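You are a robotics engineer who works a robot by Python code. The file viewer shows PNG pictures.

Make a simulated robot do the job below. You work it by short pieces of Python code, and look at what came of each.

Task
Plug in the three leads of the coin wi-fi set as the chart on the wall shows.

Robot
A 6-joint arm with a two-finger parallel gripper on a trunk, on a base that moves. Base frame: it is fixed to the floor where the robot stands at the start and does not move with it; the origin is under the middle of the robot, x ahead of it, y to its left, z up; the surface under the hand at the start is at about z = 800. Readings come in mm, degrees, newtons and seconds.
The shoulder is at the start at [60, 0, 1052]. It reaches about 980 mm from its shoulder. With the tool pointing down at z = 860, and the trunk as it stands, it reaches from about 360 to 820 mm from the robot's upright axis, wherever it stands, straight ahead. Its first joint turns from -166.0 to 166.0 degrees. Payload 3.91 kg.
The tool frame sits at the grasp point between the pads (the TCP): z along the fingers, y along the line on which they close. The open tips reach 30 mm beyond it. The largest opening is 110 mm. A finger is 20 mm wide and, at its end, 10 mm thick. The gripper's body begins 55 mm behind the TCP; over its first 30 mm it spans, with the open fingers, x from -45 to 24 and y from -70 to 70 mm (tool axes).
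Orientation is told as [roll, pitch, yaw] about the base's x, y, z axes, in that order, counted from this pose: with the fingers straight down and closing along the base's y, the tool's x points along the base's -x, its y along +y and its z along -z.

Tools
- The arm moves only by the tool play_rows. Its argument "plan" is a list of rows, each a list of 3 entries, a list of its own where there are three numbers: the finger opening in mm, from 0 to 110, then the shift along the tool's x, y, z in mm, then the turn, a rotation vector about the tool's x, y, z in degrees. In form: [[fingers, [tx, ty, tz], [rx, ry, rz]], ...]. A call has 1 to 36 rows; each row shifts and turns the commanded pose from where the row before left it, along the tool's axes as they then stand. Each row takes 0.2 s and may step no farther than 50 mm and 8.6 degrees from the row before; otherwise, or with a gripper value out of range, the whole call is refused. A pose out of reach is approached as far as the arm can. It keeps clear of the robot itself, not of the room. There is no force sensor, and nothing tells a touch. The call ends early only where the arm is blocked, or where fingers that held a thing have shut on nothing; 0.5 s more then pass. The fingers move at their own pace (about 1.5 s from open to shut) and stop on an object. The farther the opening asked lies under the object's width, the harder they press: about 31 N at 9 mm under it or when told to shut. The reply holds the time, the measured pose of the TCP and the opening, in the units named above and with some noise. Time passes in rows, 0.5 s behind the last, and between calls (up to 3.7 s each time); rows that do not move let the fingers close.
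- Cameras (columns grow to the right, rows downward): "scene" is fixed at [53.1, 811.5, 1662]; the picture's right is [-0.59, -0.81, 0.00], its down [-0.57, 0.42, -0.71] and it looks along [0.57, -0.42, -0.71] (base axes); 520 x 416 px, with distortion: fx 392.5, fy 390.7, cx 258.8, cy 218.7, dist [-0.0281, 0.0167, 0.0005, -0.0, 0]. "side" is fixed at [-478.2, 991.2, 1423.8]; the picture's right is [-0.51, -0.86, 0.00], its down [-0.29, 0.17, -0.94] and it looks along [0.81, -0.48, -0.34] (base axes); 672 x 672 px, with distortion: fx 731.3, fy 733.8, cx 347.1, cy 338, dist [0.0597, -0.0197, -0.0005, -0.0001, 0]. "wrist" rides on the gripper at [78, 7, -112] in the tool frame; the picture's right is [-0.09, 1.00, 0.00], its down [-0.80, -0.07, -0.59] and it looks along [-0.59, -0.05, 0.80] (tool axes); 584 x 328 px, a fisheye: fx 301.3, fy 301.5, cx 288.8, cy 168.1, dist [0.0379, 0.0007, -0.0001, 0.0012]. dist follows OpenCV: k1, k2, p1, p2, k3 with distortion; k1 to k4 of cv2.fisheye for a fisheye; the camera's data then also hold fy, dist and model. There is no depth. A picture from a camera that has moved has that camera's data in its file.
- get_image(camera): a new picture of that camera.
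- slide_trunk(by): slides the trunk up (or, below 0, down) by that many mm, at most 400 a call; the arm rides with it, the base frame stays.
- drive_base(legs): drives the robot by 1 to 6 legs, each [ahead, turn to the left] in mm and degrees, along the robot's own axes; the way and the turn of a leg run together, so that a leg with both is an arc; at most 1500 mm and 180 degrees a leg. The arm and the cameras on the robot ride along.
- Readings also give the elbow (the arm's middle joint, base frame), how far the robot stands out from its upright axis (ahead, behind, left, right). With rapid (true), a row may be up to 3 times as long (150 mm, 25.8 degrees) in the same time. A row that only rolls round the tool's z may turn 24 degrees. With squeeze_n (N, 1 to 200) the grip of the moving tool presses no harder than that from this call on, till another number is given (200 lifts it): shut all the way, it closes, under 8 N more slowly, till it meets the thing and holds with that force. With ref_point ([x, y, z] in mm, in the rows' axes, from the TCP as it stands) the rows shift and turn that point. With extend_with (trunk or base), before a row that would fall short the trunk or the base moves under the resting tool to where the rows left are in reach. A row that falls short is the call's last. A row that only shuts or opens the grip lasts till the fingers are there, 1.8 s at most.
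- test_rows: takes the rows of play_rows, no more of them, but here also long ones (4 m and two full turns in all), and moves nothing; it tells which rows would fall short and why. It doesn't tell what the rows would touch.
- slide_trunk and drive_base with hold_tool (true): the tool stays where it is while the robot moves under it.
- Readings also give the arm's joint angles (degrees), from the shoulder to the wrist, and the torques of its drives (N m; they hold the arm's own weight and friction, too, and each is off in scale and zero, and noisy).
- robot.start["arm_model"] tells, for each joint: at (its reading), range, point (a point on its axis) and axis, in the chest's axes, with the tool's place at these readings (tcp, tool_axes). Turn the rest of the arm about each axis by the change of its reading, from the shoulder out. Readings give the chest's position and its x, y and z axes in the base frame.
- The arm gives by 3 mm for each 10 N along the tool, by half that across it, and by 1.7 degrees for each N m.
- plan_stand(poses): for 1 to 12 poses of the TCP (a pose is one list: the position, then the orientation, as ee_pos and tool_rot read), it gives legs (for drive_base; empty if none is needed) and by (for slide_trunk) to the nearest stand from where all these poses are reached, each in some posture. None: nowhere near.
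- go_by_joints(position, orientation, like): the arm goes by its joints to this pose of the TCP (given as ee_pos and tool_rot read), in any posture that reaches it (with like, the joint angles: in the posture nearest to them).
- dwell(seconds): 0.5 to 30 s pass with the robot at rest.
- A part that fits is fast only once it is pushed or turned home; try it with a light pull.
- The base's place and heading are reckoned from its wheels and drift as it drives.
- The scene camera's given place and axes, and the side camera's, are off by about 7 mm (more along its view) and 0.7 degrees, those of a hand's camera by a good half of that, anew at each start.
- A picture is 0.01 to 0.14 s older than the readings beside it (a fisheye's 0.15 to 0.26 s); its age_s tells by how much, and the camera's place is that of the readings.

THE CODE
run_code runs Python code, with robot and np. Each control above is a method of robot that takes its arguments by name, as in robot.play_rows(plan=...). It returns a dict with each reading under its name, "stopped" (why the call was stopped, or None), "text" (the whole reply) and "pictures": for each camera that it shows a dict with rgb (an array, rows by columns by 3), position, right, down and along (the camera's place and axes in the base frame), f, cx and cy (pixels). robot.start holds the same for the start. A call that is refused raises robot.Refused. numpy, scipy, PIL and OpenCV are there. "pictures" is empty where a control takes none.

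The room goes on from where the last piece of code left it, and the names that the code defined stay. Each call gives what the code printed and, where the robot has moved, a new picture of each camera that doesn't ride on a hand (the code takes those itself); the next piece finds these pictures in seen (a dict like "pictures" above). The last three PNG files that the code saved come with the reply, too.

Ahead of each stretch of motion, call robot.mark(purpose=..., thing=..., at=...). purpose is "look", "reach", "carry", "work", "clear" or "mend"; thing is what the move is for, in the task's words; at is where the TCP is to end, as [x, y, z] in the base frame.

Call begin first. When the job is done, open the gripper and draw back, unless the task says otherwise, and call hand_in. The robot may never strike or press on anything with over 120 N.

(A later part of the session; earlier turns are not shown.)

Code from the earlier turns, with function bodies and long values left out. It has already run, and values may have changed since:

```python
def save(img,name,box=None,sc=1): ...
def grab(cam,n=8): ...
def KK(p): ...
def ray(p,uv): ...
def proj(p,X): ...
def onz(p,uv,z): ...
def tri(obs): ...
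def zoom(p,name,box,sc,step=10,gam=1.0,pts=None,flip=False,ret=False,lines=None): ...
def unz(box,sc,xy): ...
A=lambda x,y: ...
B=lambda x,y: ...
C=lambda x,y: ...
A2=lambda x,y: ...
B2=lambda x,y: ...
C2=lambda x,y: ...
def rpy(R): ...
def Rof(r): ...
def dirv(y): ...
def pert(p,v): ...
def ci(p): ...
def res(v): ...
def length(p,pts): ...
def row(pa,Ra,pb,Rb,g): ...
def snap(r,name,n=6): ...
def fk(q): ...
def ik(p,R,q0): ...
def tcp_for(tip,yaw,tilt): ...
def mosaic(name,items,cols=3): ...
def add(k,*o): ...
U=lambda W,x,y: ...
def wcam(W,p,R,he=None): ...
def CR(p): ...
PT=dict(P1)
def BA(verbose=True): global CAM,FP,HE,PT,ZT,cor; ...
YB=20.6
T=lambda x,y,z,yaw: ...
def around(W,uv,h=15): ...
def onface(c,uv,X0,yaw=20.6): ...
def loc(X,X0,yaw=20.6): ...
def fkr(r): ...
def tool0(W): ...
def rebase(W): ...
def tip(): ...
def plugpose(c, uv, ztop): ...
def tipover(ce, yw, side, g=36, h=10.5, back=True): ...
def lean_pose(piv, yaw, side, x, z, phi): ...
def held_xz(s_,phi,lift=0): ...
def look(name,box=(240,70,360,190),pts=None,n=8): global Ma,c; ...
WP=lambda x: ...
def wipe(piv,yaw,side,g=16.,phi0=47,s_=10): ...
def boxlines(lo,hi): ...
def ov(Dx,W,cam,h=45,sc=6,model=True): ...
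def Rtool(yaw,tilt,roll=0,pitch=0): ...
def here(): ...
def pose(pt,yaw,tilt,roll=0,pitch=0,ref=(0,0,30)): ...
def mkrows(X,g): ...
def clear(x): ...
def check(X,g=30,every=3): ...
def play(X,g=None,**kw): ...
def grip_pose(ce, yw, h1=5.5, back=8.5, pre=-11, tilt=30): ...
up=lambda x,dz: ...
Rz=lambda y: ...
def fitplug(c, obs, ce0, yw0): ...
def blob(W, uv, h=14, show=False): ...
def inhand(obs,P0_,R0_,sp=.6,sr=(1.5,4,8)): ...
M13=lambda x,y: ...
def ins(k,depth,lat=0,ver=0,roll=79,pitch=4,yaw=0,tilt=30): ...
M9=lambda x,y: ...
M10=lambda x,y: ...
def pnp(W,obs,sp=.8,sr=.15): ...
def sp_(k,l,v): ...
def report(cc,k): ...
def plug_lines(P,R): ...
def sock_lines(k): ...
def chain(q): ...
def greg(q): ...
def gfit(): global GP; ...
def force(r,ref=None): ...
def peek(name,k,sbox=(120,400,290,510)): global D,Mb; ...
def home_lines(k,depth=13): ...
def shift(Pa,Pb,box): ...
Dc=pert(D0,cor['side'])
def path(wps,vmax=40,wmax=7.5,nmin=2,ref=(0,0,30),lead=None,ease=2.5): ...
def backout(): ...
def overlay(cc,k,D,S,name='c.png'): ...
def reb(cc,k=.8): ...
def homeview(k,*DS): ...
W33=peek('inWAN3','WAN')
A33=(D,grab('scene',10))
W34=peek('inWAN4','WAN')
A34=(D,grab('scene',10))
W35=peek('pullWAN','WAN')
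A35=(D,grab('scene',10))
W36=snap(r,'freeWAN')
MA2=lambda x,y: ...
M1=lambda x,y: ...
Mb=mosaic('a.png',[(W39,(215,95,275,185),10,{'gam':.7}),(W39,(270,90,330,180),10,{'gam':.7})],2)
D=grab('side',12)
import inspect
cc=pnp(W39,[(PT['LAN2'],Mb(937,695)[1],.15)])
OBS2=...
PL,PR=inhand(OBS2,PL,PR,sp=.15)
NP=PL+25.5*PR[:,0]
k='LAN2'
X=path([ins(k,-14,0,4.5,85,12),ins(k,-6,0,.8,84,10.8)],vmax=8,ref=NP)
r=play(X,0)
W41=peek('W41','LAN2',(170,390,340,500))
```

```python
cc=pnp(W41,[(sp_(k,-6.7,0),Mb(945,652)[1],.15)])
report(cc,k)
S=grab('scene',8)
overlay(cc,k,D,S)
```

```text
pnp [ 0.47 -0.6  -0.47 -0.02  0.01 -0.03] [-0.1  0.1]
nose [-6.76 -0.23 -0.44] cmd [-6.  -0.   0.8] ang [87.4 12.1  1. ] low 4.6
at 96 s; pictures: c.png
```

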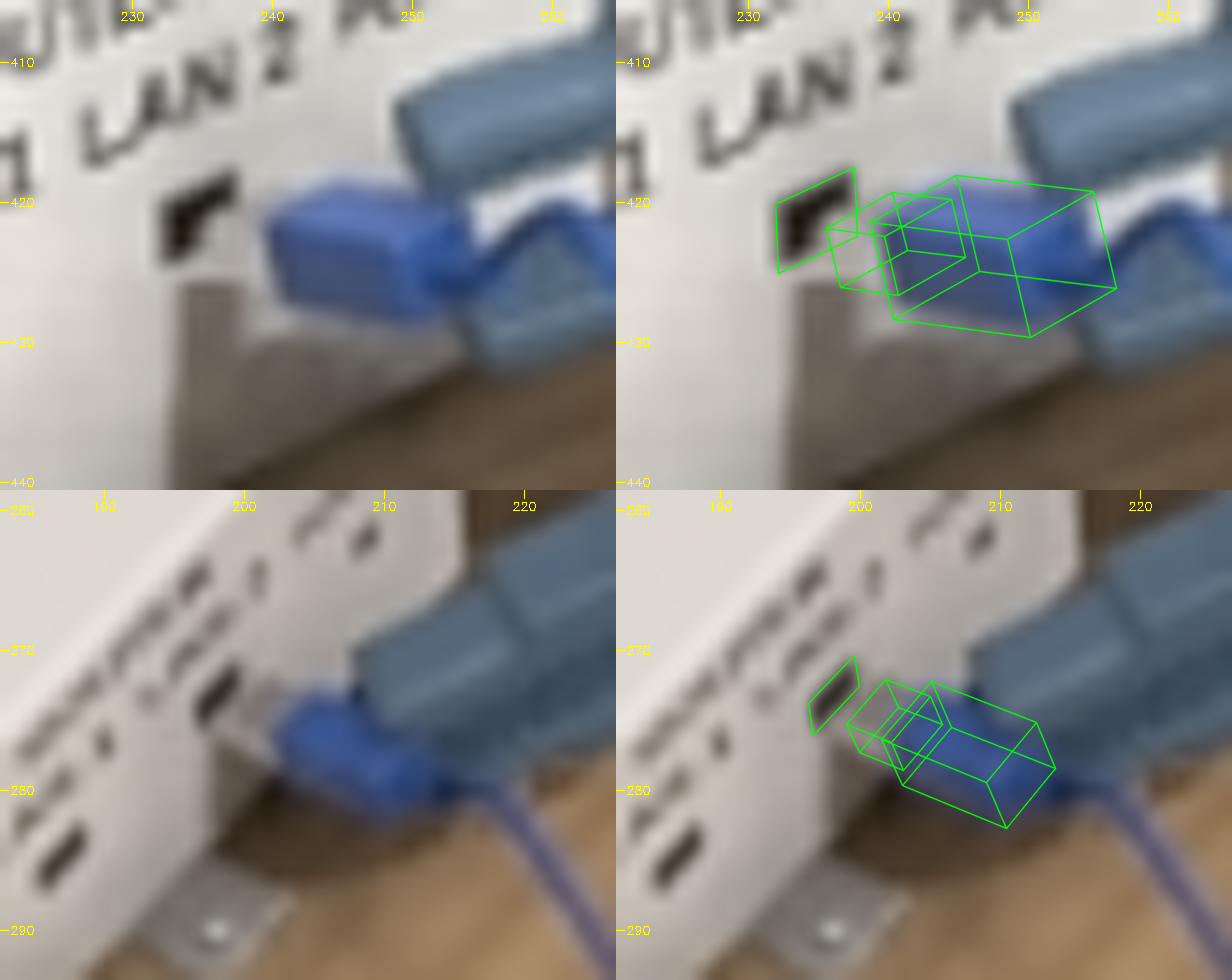

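```python
reb(cc,.9)
X=np.array([ins(k,d,-.4,v,ro,p,-.3) for d,v,ro,p in [(-3.5,.5,84,10.6),(-.5,.2,84,10.4),(2.2,0,84,10.2),(5,0,83.6,9.7)]])
robot.mark(purpose='work',thing='blue lead plug into ROUTER LAN 2',at=[float(v) for v in ins(k,16,-.8,0,77.5,1.5,-1)[:3]])
r=play(X,0)
W42=peek('W42','LAN2',(170,390,340,500))
force(r)
```

```text
t 96.7 stopped None rows 4 open 12.4 cmd [611.76 527.   849.97  20.3   30.    83.6    9.7 ] 
 meas-cmd [-1.26 -0.2   1.03] [-0.22  0.62  0.66] fk-cmd [-2.49 -0.09  1.03] 
 q [-9.6, 42.6, 0.0, 103.2, 117.1, 60.5, -53.6] tq [3.27, -24.89, -0.77, -7.43, 1.56, 0.71, -0.1] chest z 904.5
tool-cmd [-2.01 -0.3   1.08]
nose [2.58 0.45 0.62] cmd [ 5.  -0.4  0. ] ang [87.  10.9  1.5] low 5.1
force on hand (in,left,up) [-4.6  1.4 -1.4] dtq [ 2.35 -1.15 -2.26  0.99 -0.26 -0.04] misfit [-0.3 -0.3  1.   0.7 -0.   0. ]
at 97 s; pictures: scene, side, b.png, a.png, c.png
```

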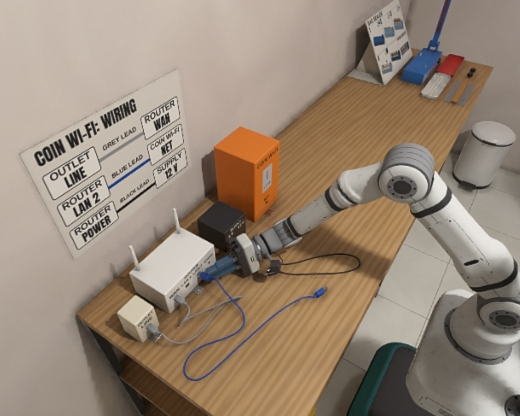

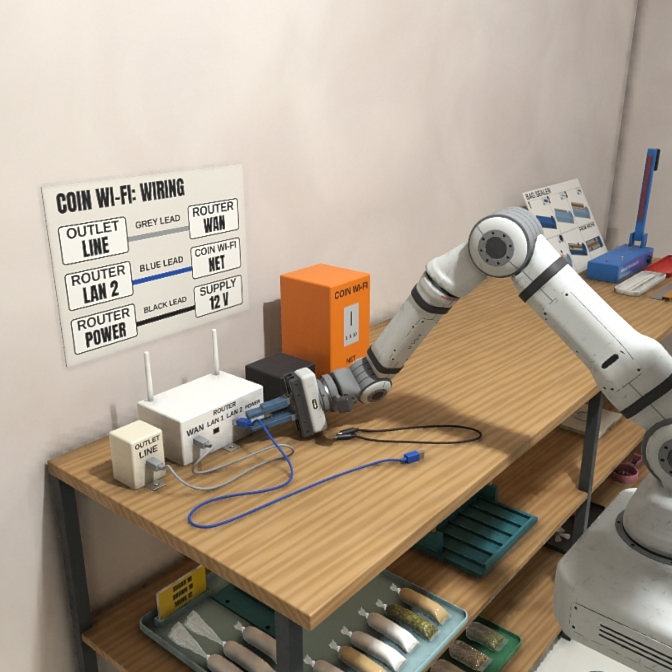

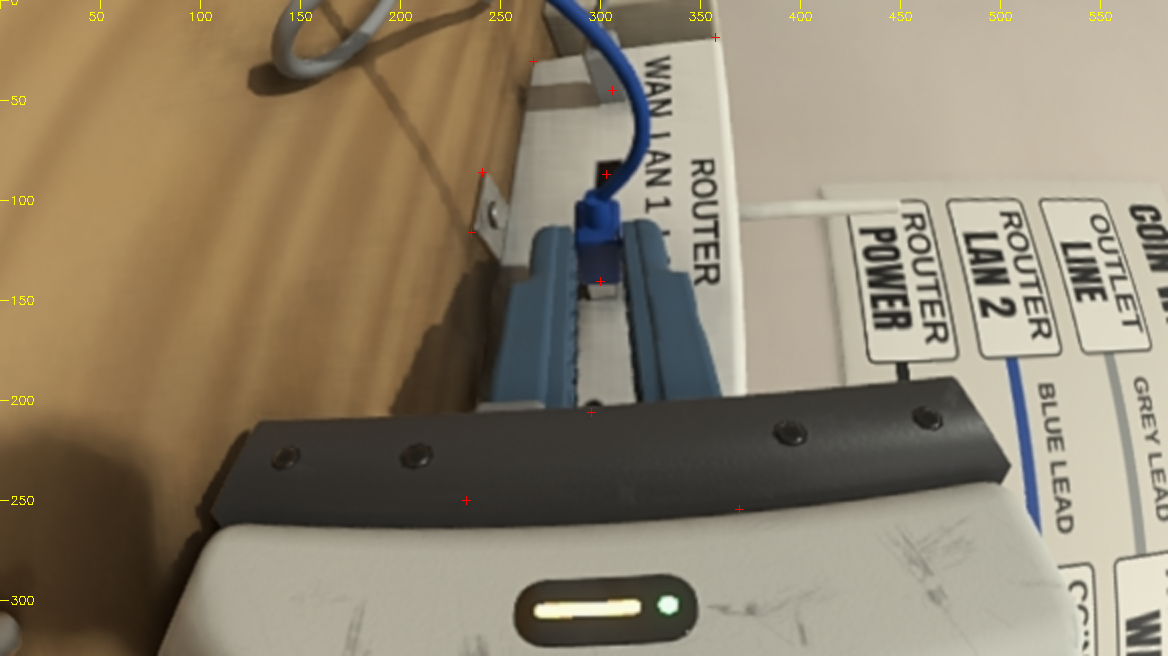

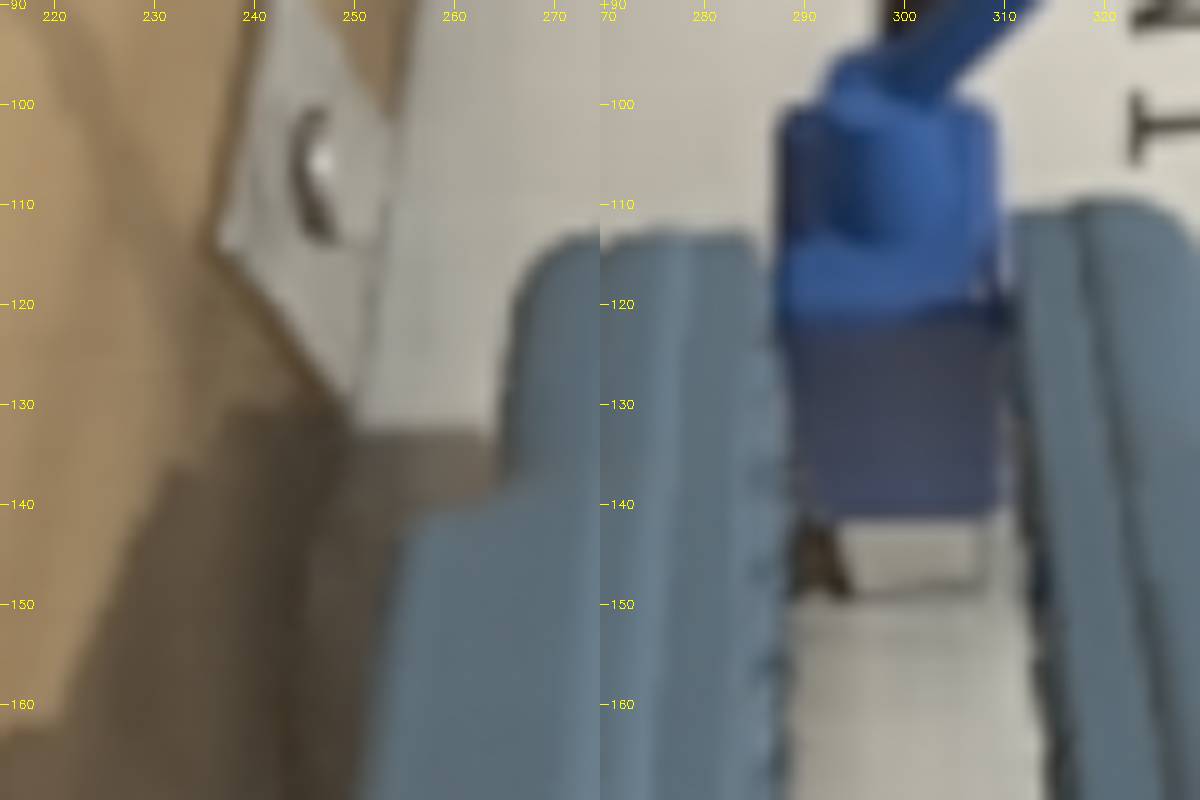

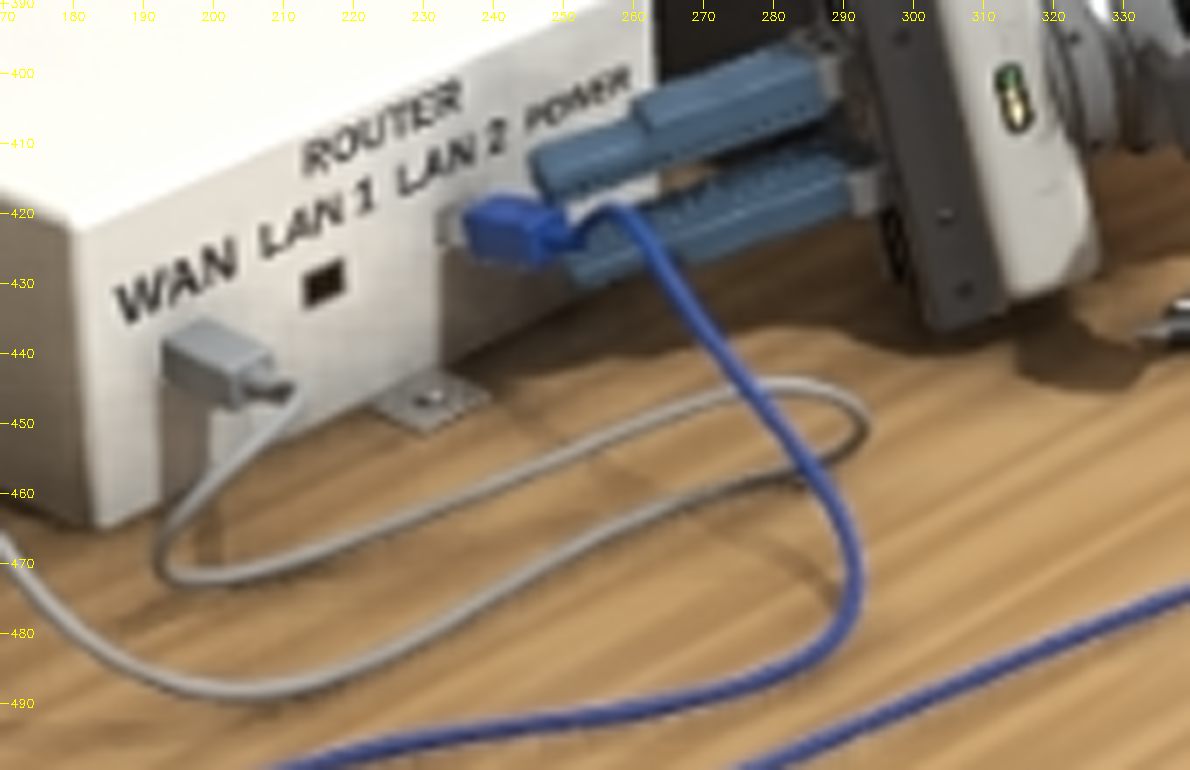

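```python
X=np.array([ins(k,d,-.4,0,ro,p,yw_) for d,ro,p,yw_ in [(7,82.7,8.5,-.5),(8.5,81.2,6.6,-.7),(10,79.6,4.6,-.9),(11.5,78,2.6,-1.1),(13,77,1.2,-1.2),(14.5,77,1.2,-1.3)]])
r=play(X,0,squeeze_n=17)
W43=peek('W43','LAN2',(170,390,340,500))
force(r)
```

```text
t 98.4 stopped None rows 6 open 12.4 cmd [618.68 531.09 847.04  19.3   30.    77.     1.2 ] 
 meas-cmd [-6.08 -1.99  1.56] [-0.13  0.44  1.08] fk-cmd [-6.08 -2.59 -0.18] 
 q [-10.1, 42.4, 0.0, 103.2, 118.4, 57.8, -64.4] tq [4.09, -25.75, -0.26, -10.82, 3.27, 0.06, -0.15] chest z 904.2
tool-cmd [-6.02 -2.51  0.45]
nose [ 7.31  0.22 -0.05] cmd [14.5 -0.4  0. ] ang [80.1  2.6  0.9] low 3.6
force on hand (in,left,up) [-16.7  -2.4  -1. ] dtq [ 3.17 -2.02 -5.6   2.72 -0.91 -0.09] misfit [ 0.7  0.5 -2.  -1.5  0.1  1. ]
at 98 s; pictures: scene, side, b.png, a.png, c.png
```

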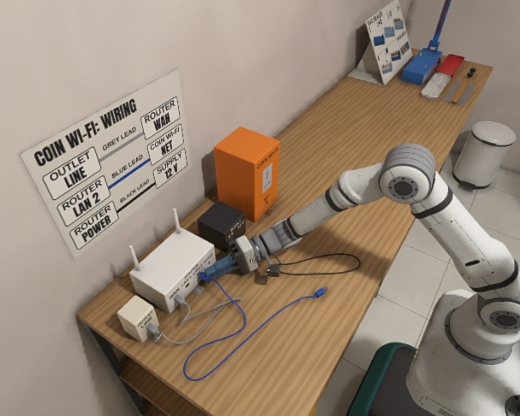

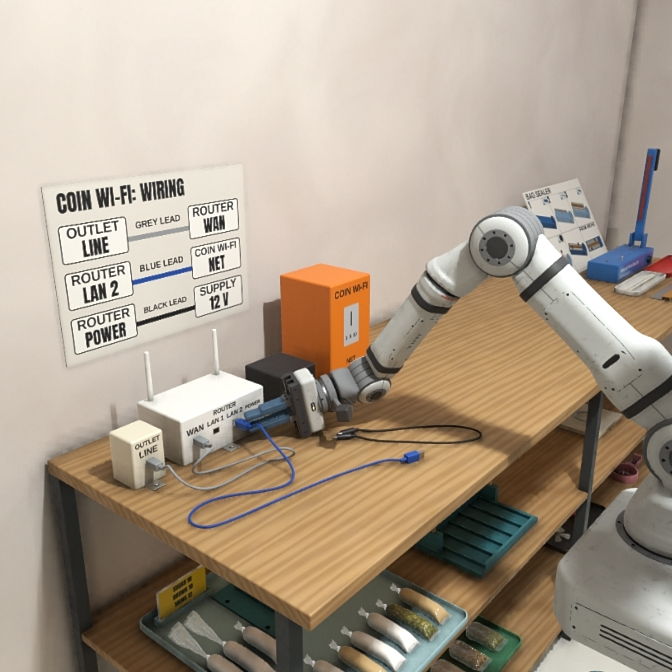

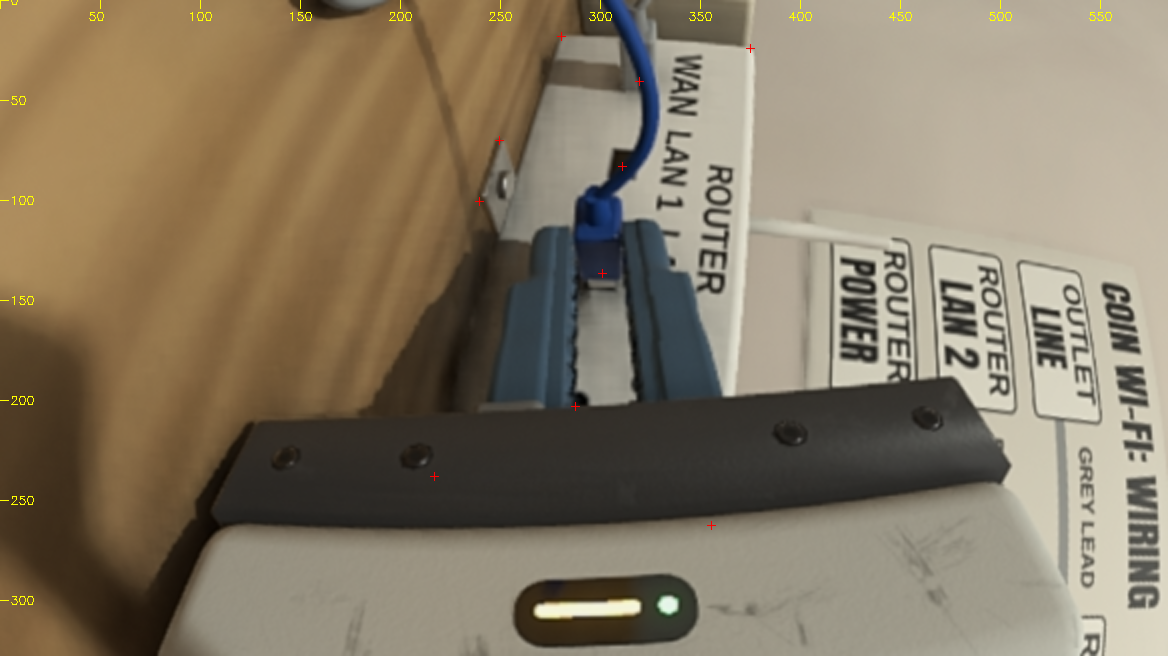

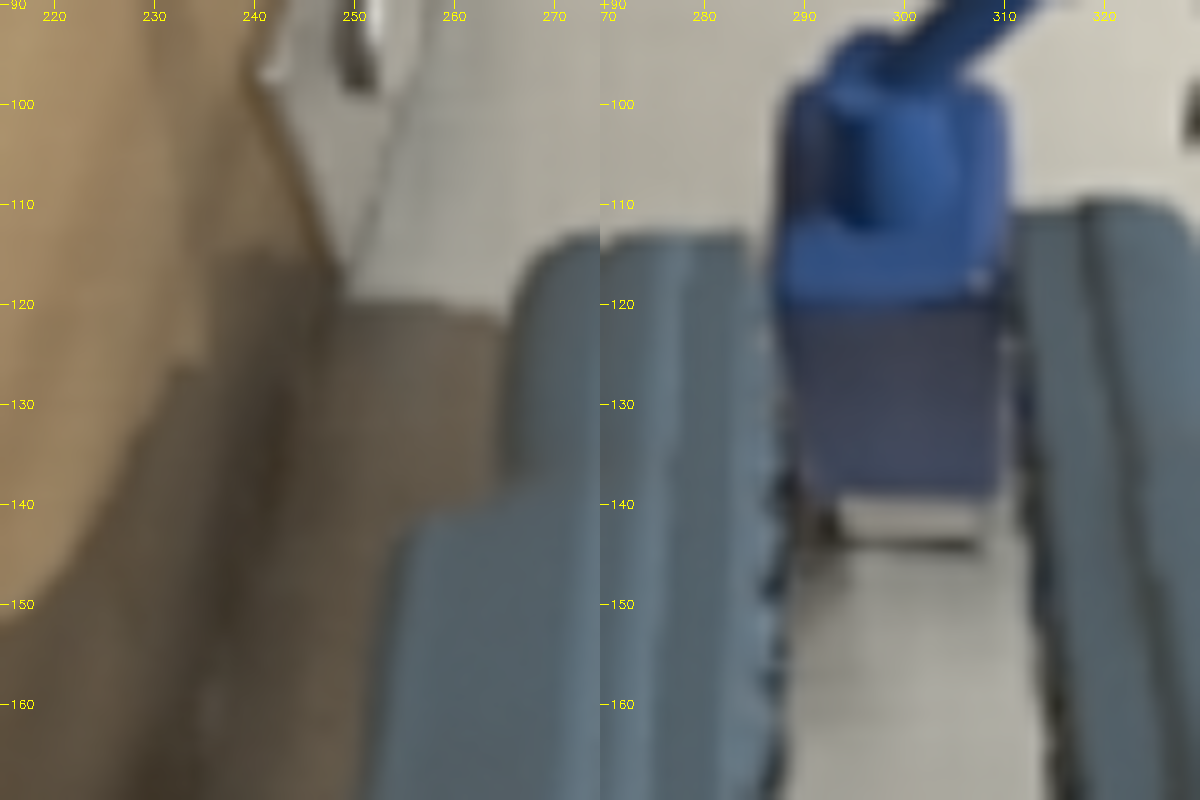

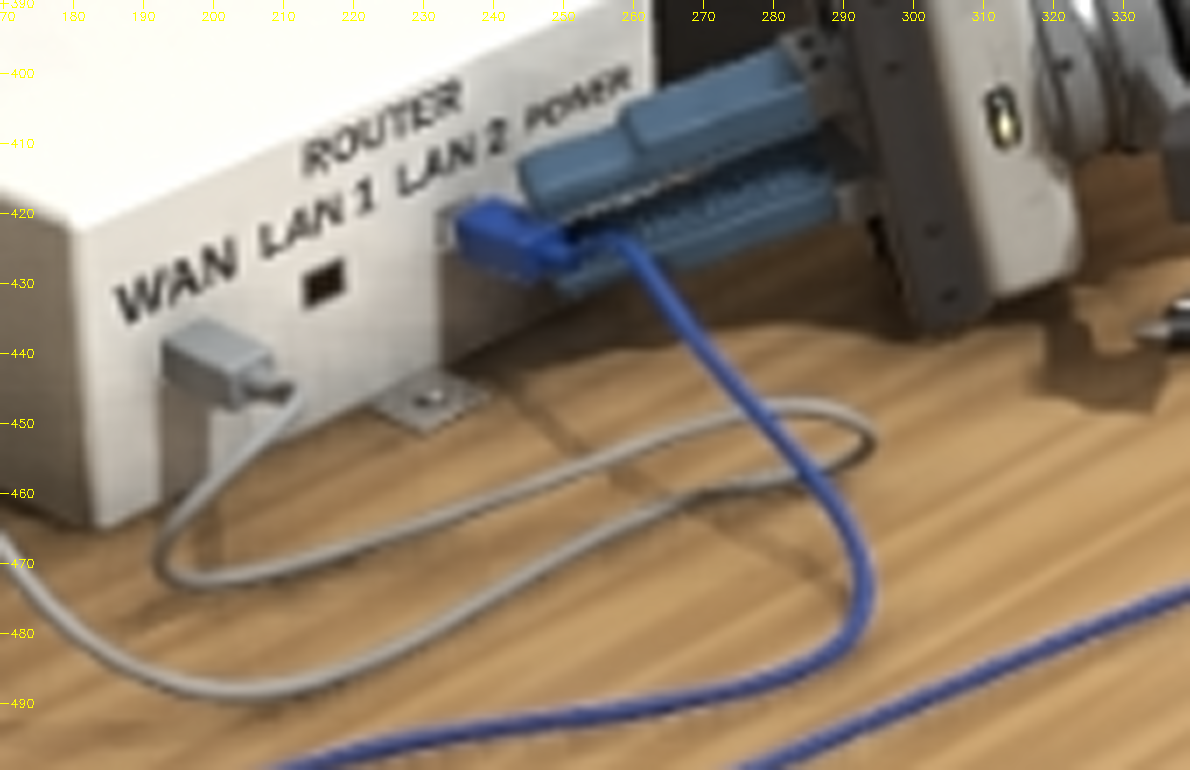

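```python
X=np.array([ins(k,d,-.7,0,77.5,1.3,yw_) for d,yw_ in [(15.5,-1.4),(17,-1.5),(19,-1.7),(21,-1.9),(23,-2.1),(25,-2.3),(26.5,-2.4)]])
r=play(X,0,squeeze_n=26)
W44=peek('W44','LAN2',(170,390,340,500))
force(r)
```

```text
t 100.1 stopped None rows 7 open 12.3 cmd [629.18 535.6  846.84  18.2   30.    77.5    1.3 ] 
 meas-cmd [-10.38  -4.5   -0.24] [-0.08  0.6   1.83] fk-cmd [-10.65  -5.63  -1.45] 
 q [-10.0, 43.3, 0.0, 101.9, 118.5, 58.0, -63.5] tq [7.06, -27.5, -0.43, -15.42, 4.94, -0.73, -0.08] chest z 904.1
tool-cmd [-10.26  -5.14  -0.83]
nose [13.98 -0.38 -1.33] cmd [26.5 -0.7  0. ] ang [80.9  2.8  0.6] low 1.7
force on hand (in,left,up) [-27.9  -3.1  -1.7] dtq [  6.14  -3.49 -10.17   4.38  -1.7   -0.02] misfit [-0.   1.1  0.5  0.7  0.6 -0.9]
at 100 s; pictures: scene, side, b.png, a.png, c.png
```

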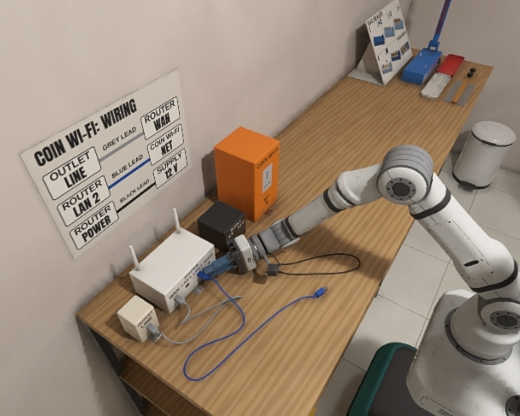

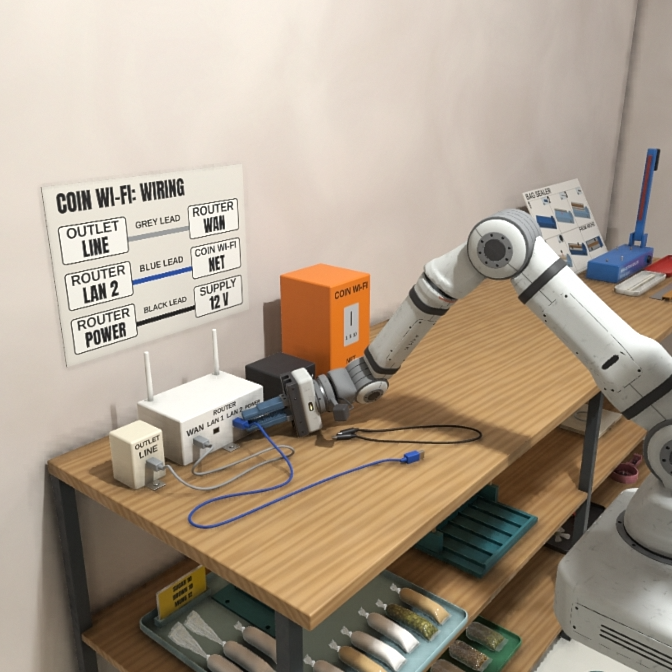

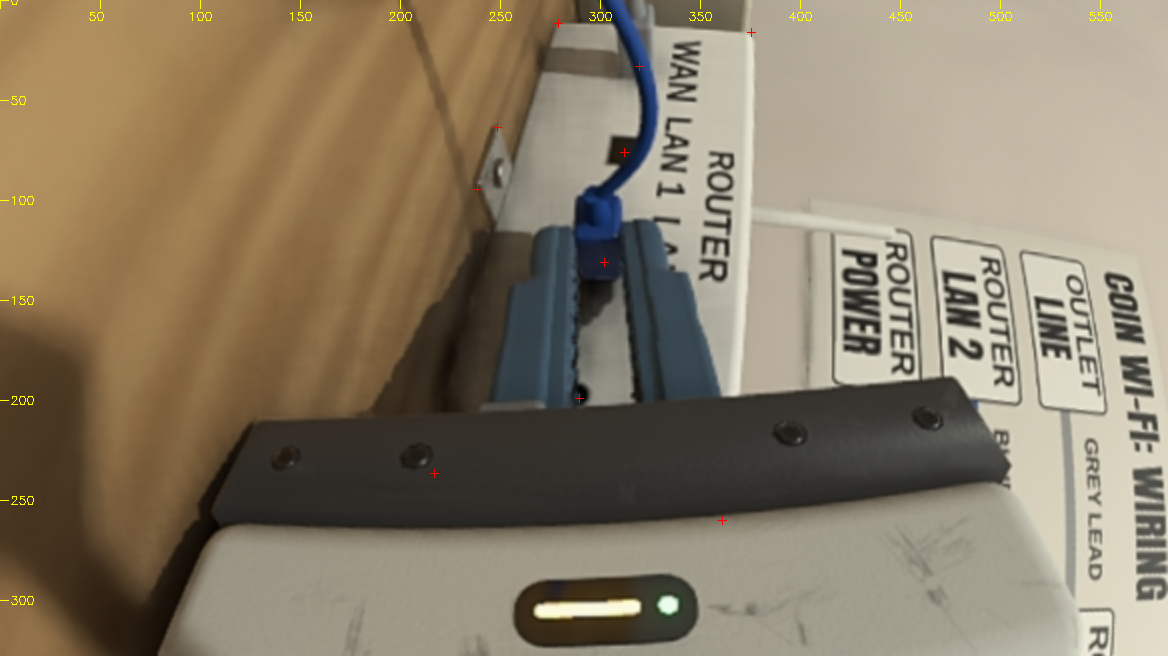

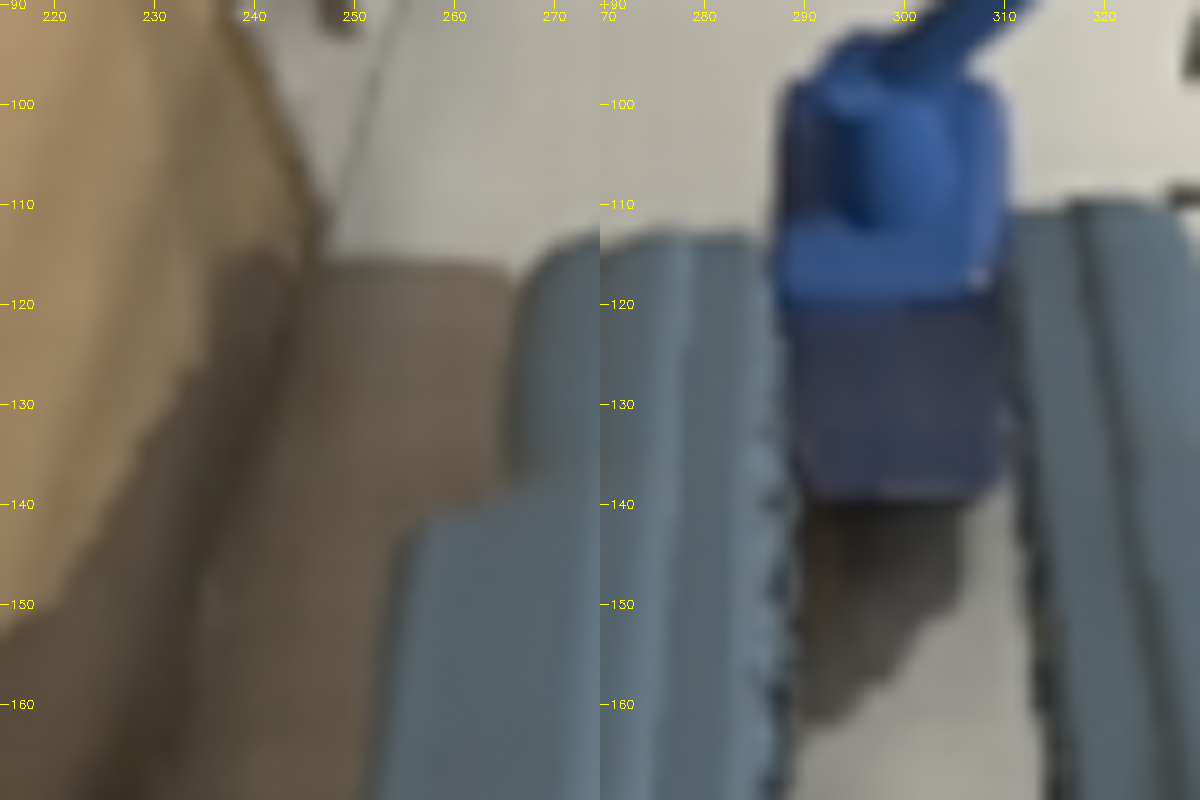

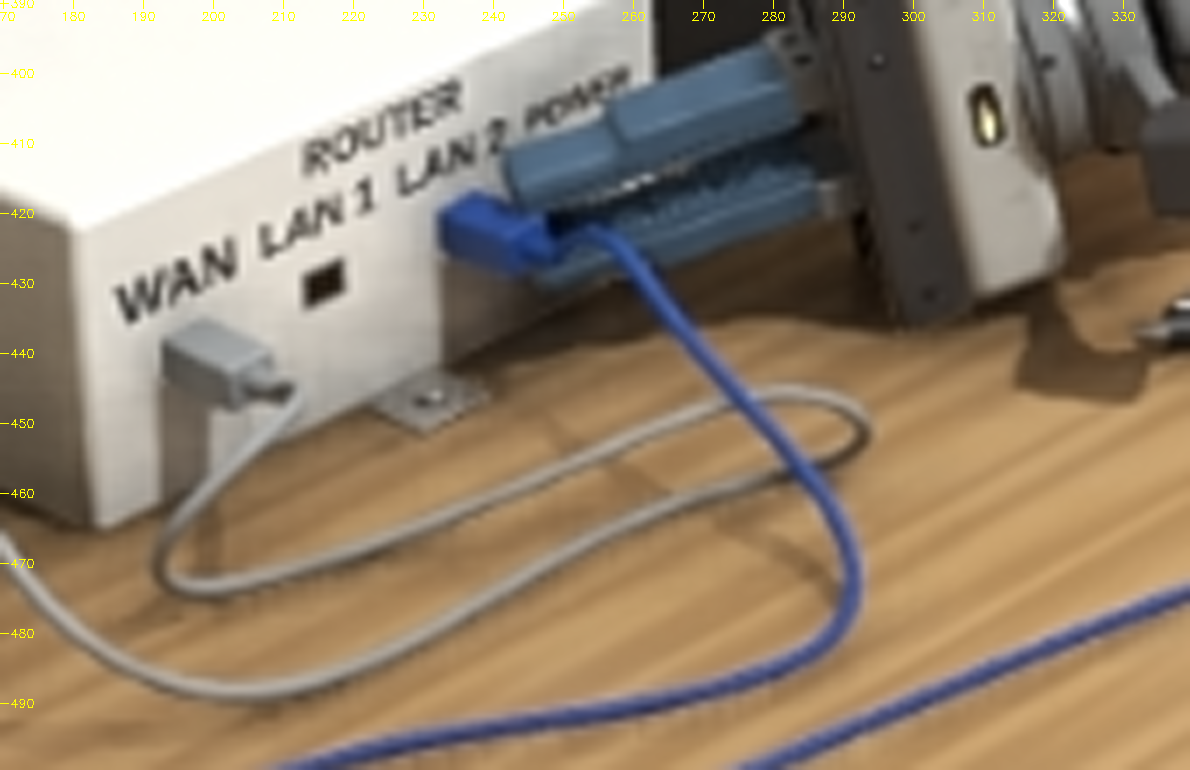

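```python
S=grab('scene',8); A44=(D,S)
Mx=mosaic('a.png',[(w_,(280,115,320,155),10,dict(gam=.6)) for w_ in (W33,W34,W35,W43,W44,W36)],3)
homeview('LAN2',A44)
```

```text
at 100 s; pictures: a.png, c.png
```

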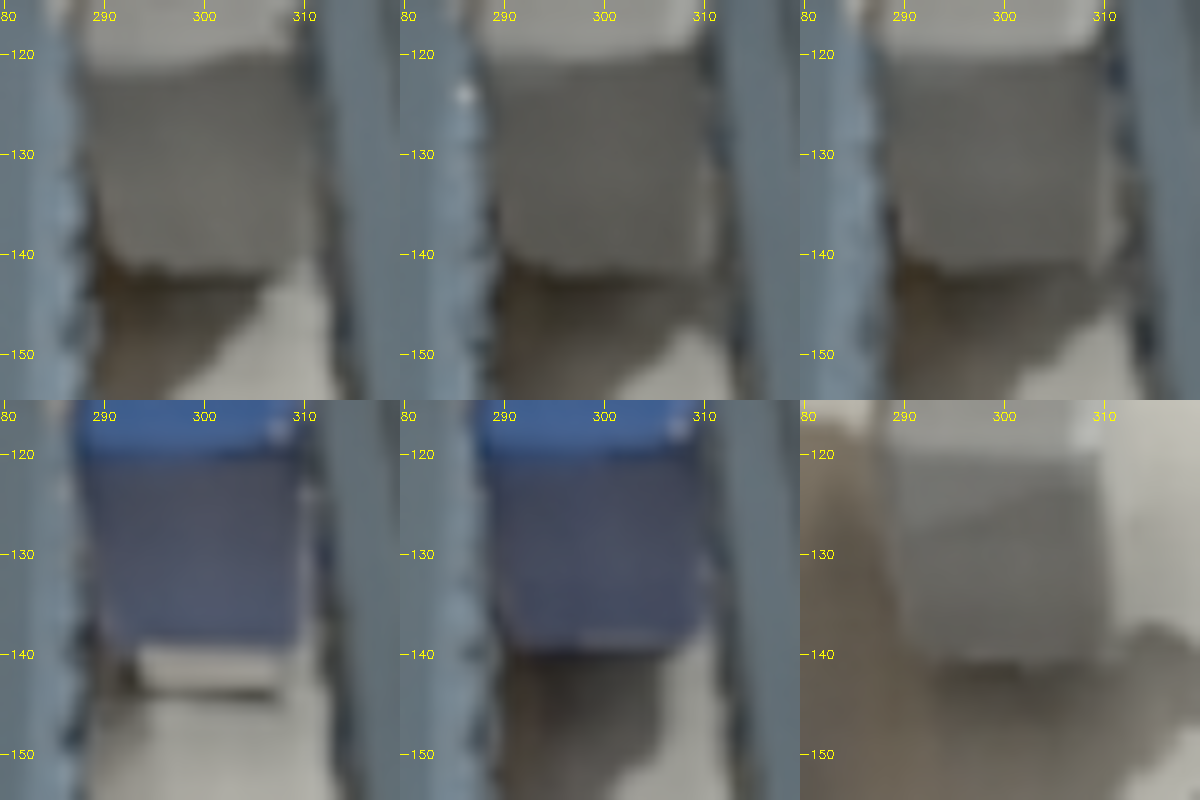

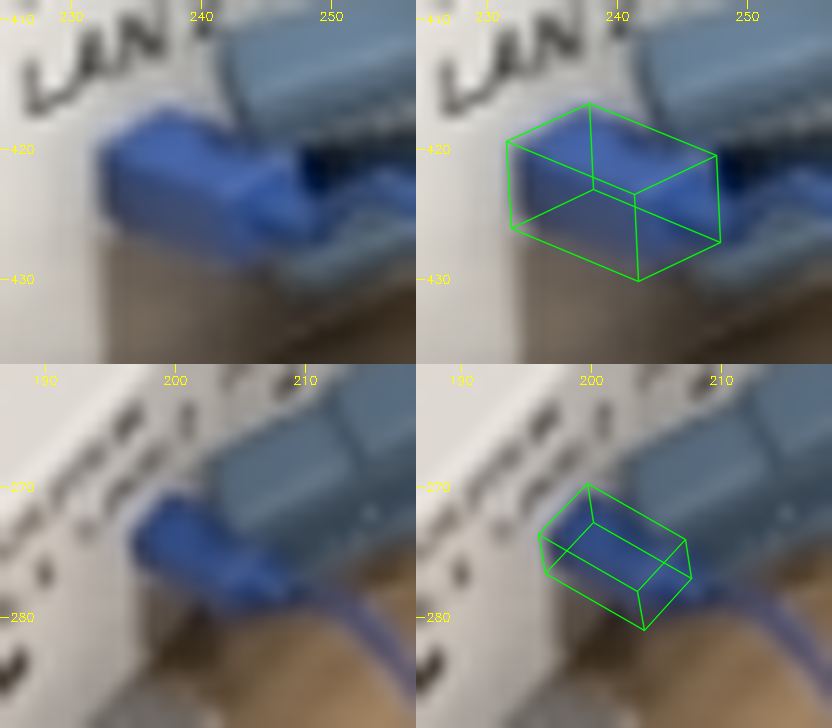

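```python
X=np.array([ins(k,d,-.8,v,77.5,1.2,yw_) for d,v,yw_ in [(28,.3,-2.6),(29.5,.6,-2.8)]])
r=play(X,0,squeeze_n=30)
W45=peek('W45','LAN2',(170,390,340,500))
force(r)
S=grab('scene',8); A45=(D,S)
Mx=mosaic('a.png',[(w_,(280,115,320,155),10,dict(gam=.6)) for w_ in (W43,W44,W45)],3)
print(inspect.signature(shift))
```

```text
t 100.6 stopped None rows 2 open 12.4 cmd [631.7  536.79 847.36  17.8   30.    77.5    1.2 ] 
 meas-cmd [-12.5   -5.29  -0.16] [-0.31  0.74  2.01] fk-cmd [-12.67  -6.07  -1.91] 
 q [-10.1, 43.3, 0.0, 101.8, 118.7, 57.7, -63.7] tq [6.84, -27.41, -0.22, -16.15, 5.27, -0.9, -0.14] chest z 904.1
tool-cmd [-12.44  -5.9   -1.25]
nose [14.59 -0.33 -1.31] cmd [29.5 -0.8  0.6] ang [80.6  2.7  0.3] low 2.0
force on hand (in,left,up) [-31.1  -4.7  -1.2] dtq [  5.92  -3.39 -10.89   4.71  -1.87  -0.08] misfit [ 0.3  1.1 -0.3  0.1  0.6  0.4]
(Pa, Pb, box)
at 101 s; pictures: scene, side, b.png, c.png, a.png
```

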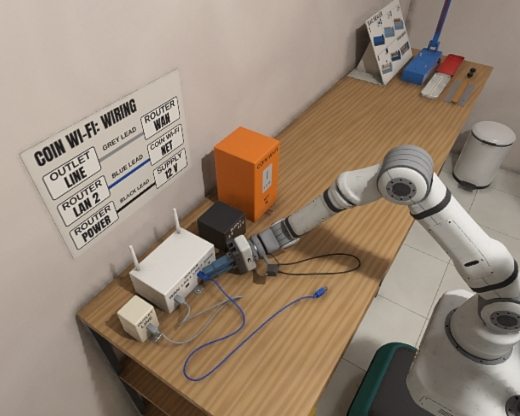

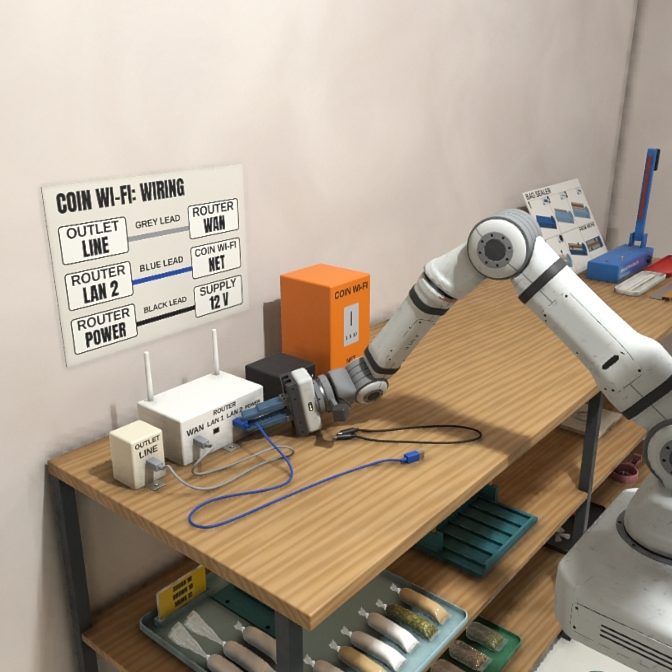

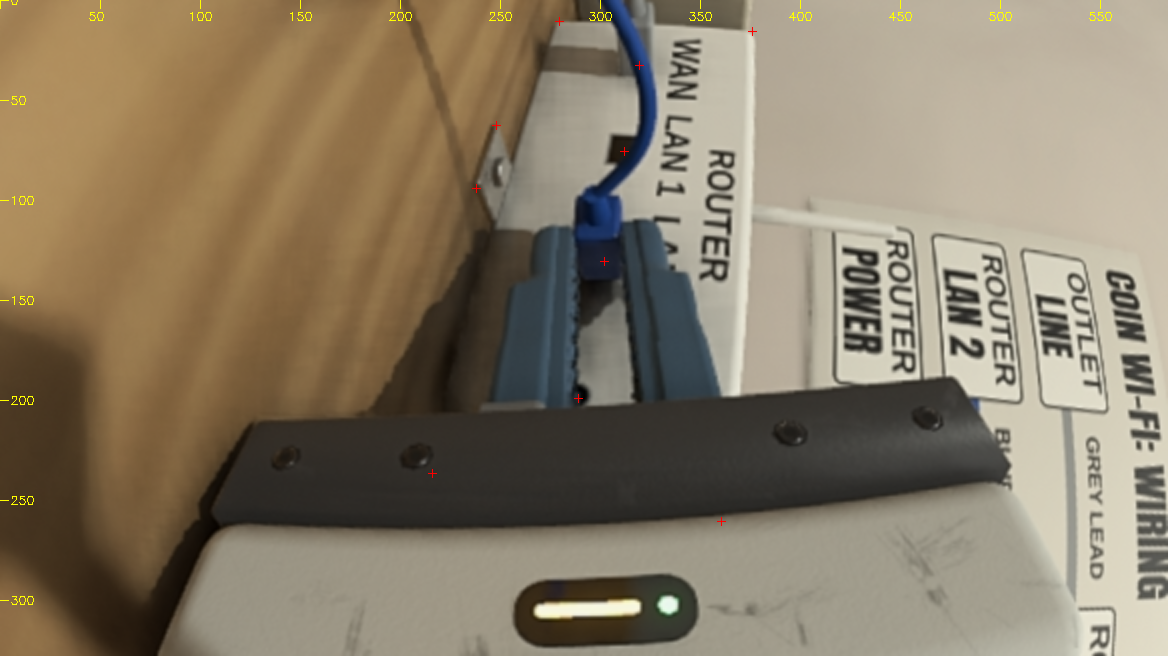

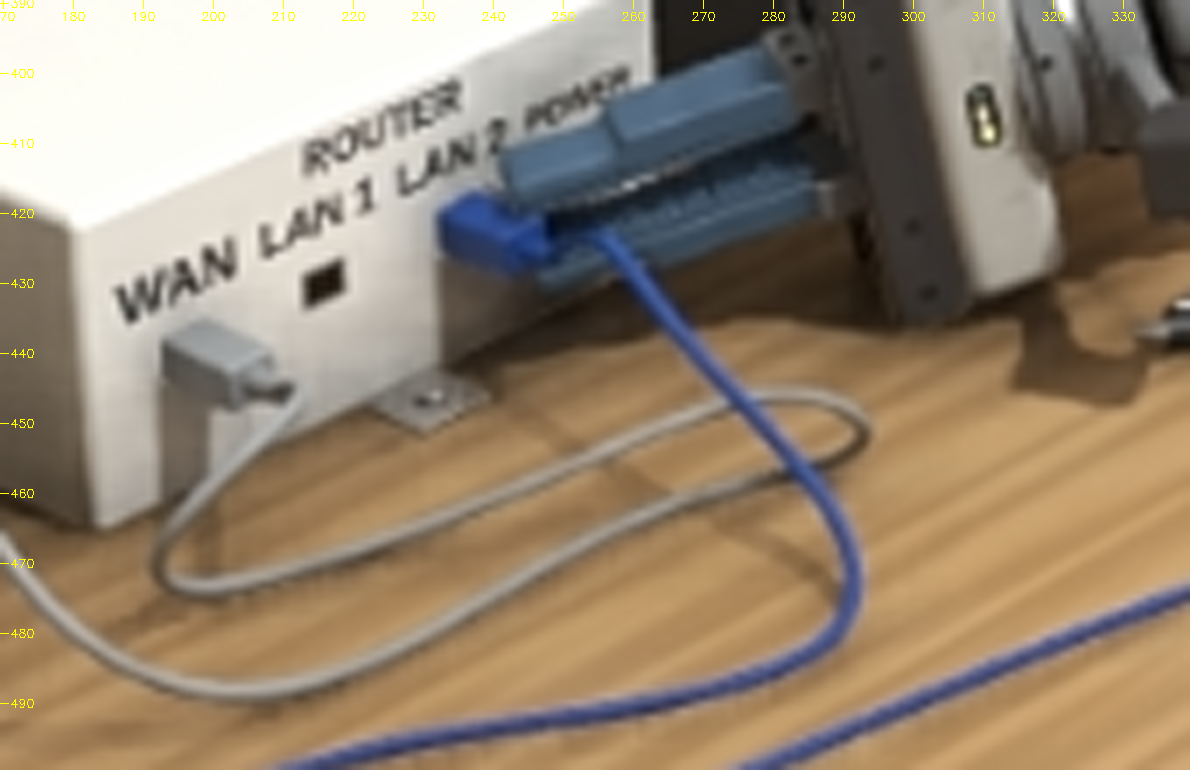

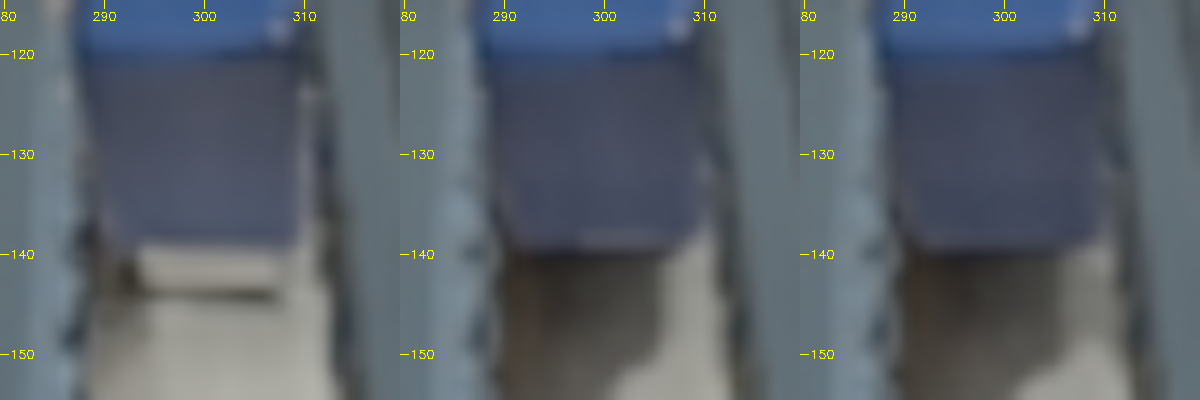

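```python
print('side',shift(A44[0],A45[0],(229,415,241,430)),'scene',shift(A44[1],A45[1],(194,269,202,280)))
print('per mm',proj(Dc,sp_(k,0,0)+dirv(YB)[:3]*1 if len(dirv(YB))==3 else None)-proj(Dc,sp_(k,0,0)))
print('WAN 33->34',shift(A33[0],A34[0],(190,432,202,448)),'34->35',shift(A34[0],A35[0],(190,432,202,448)),'34->45',shift(A34[0],A45[0],(190,432,202,446)))
Mx=mosaic('a.png',[(A45[0],(186,428,216,458),20,{}),(A45[0],(226,410,256,440),20,{})],2)
print(proj(Dc,PT['WAN']),proj(Dc,PT['LAN2']))
```

```text
side [ 1.  -0.1  0. ] scene [0.99 0.   0.  ]
per mm [-0.387 -0.161]
WAN 33->34 [1.  0.  0.1] 34->35 [1. 0. 0.] 34->45 [ 0.88 -0.1  -0.1 ]
[195.81  439.483] [234.838 421.247]
at 101 s; pictures: a.png
```

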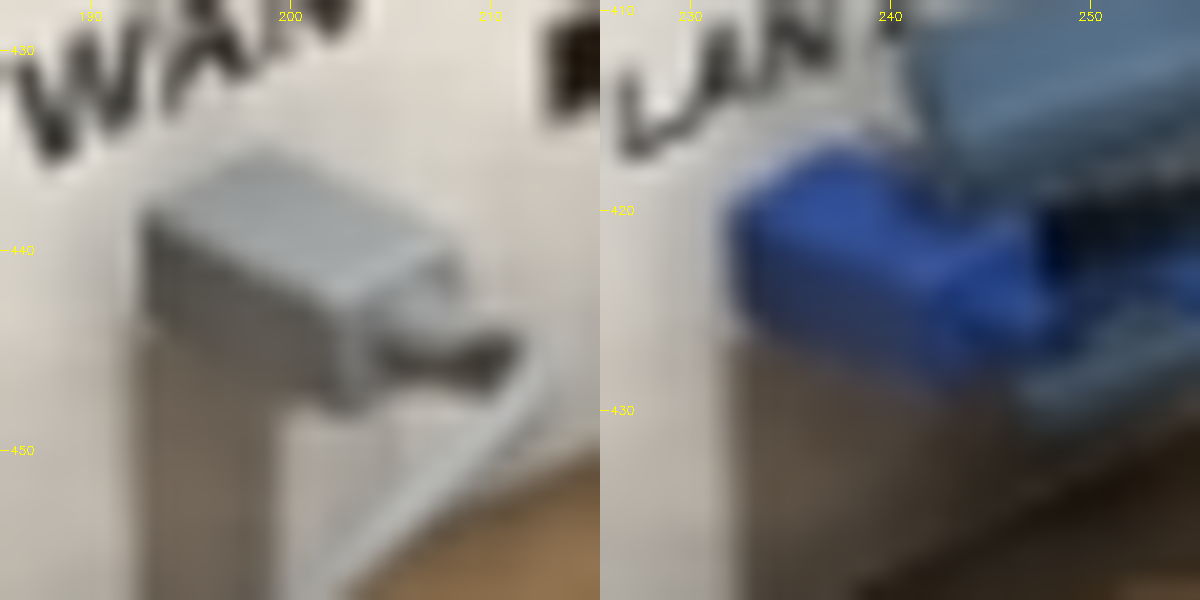

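```python
X=np.array([ins(k,d,-.6,v,77.5,1.3,yw_) for d,v,yw_ in [(22,.3,-2),(15.5,0,-1.2)]])
r=play(X,0)
X=np.array([ins(k,d,-.5,0,77.5,1.3,yw_) for d,yw_ in [(14.2,-1),(12.6,-.9),(11,-.8)]])
r=play(X,0,squeeze_n=6)
W46=peek('W46','LAN2',(170,390,340,500))
force(r)
S=grab('scene',8); A46=(D,S)
print('side',shift(A45[0],A46[0],(229,415,241,430)),'scene',shift(A45[1],A46[1],(194,269,202,280)))
Mx=mosaic('a.png',[(w_,(280,115,320,155),10,dict(gam=.6)) for w_ in (W44,W45,W46)],3)
```

```text
t 101.5 stopped None rows 2 open 12.3 cmd [619.79 531.14 846.84  19.4   30.    77.5    1.3 ] 
 meas-cmd [-0.89  0.66  0.36] [-0.32  0.44  0.01] fk-cmd [ 0.61 -0.15  1.02] 
 q [-10.3, 42.8, 0.0, 102.6, 119.6, 57.5, -64.4] tq [1.5, -26.6, -0.37, -7.72, 1.19, 1.27, -0.08] chest z 905.1
t 102.8 stopped None rows 3 open 12.9 cmd [615.86 529.43 846.84  19.8   30.    77.5    1.3 ] 
 meas-cmd [2.64 2.07 0.66] [-0.34  0.34 -0.59] fk-cmd [2.6  0.76 1.22] 
 q [-10.3, 42.6, 0.0, 102.9, 119.8, 57.6, -64.7] tq [-0.38, -26.83, -0.26, -4.55, -0.07, 2.08, -0.08] chest z 904.3
tool-cmd [2.59 1.19 0.67]
nose [14.04 -0.7   0.23] cmd [11.  -0.5  0. ] ang [80.6  2.5 -0.2] low 3.2
force on hand (in,left,up) [ 6.5  1.  -3.6] dtq [-1.3  -3.02  0.69 -0.62  1.11 -0.02] misfit [ 0.4  2.4 -0.2  0.4  1.2 -1. ]
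side [1. 0. 0.] scene [1. 0. 0.]
at 103 s; pictures: scene, side, b.png, c.png, a.png
```

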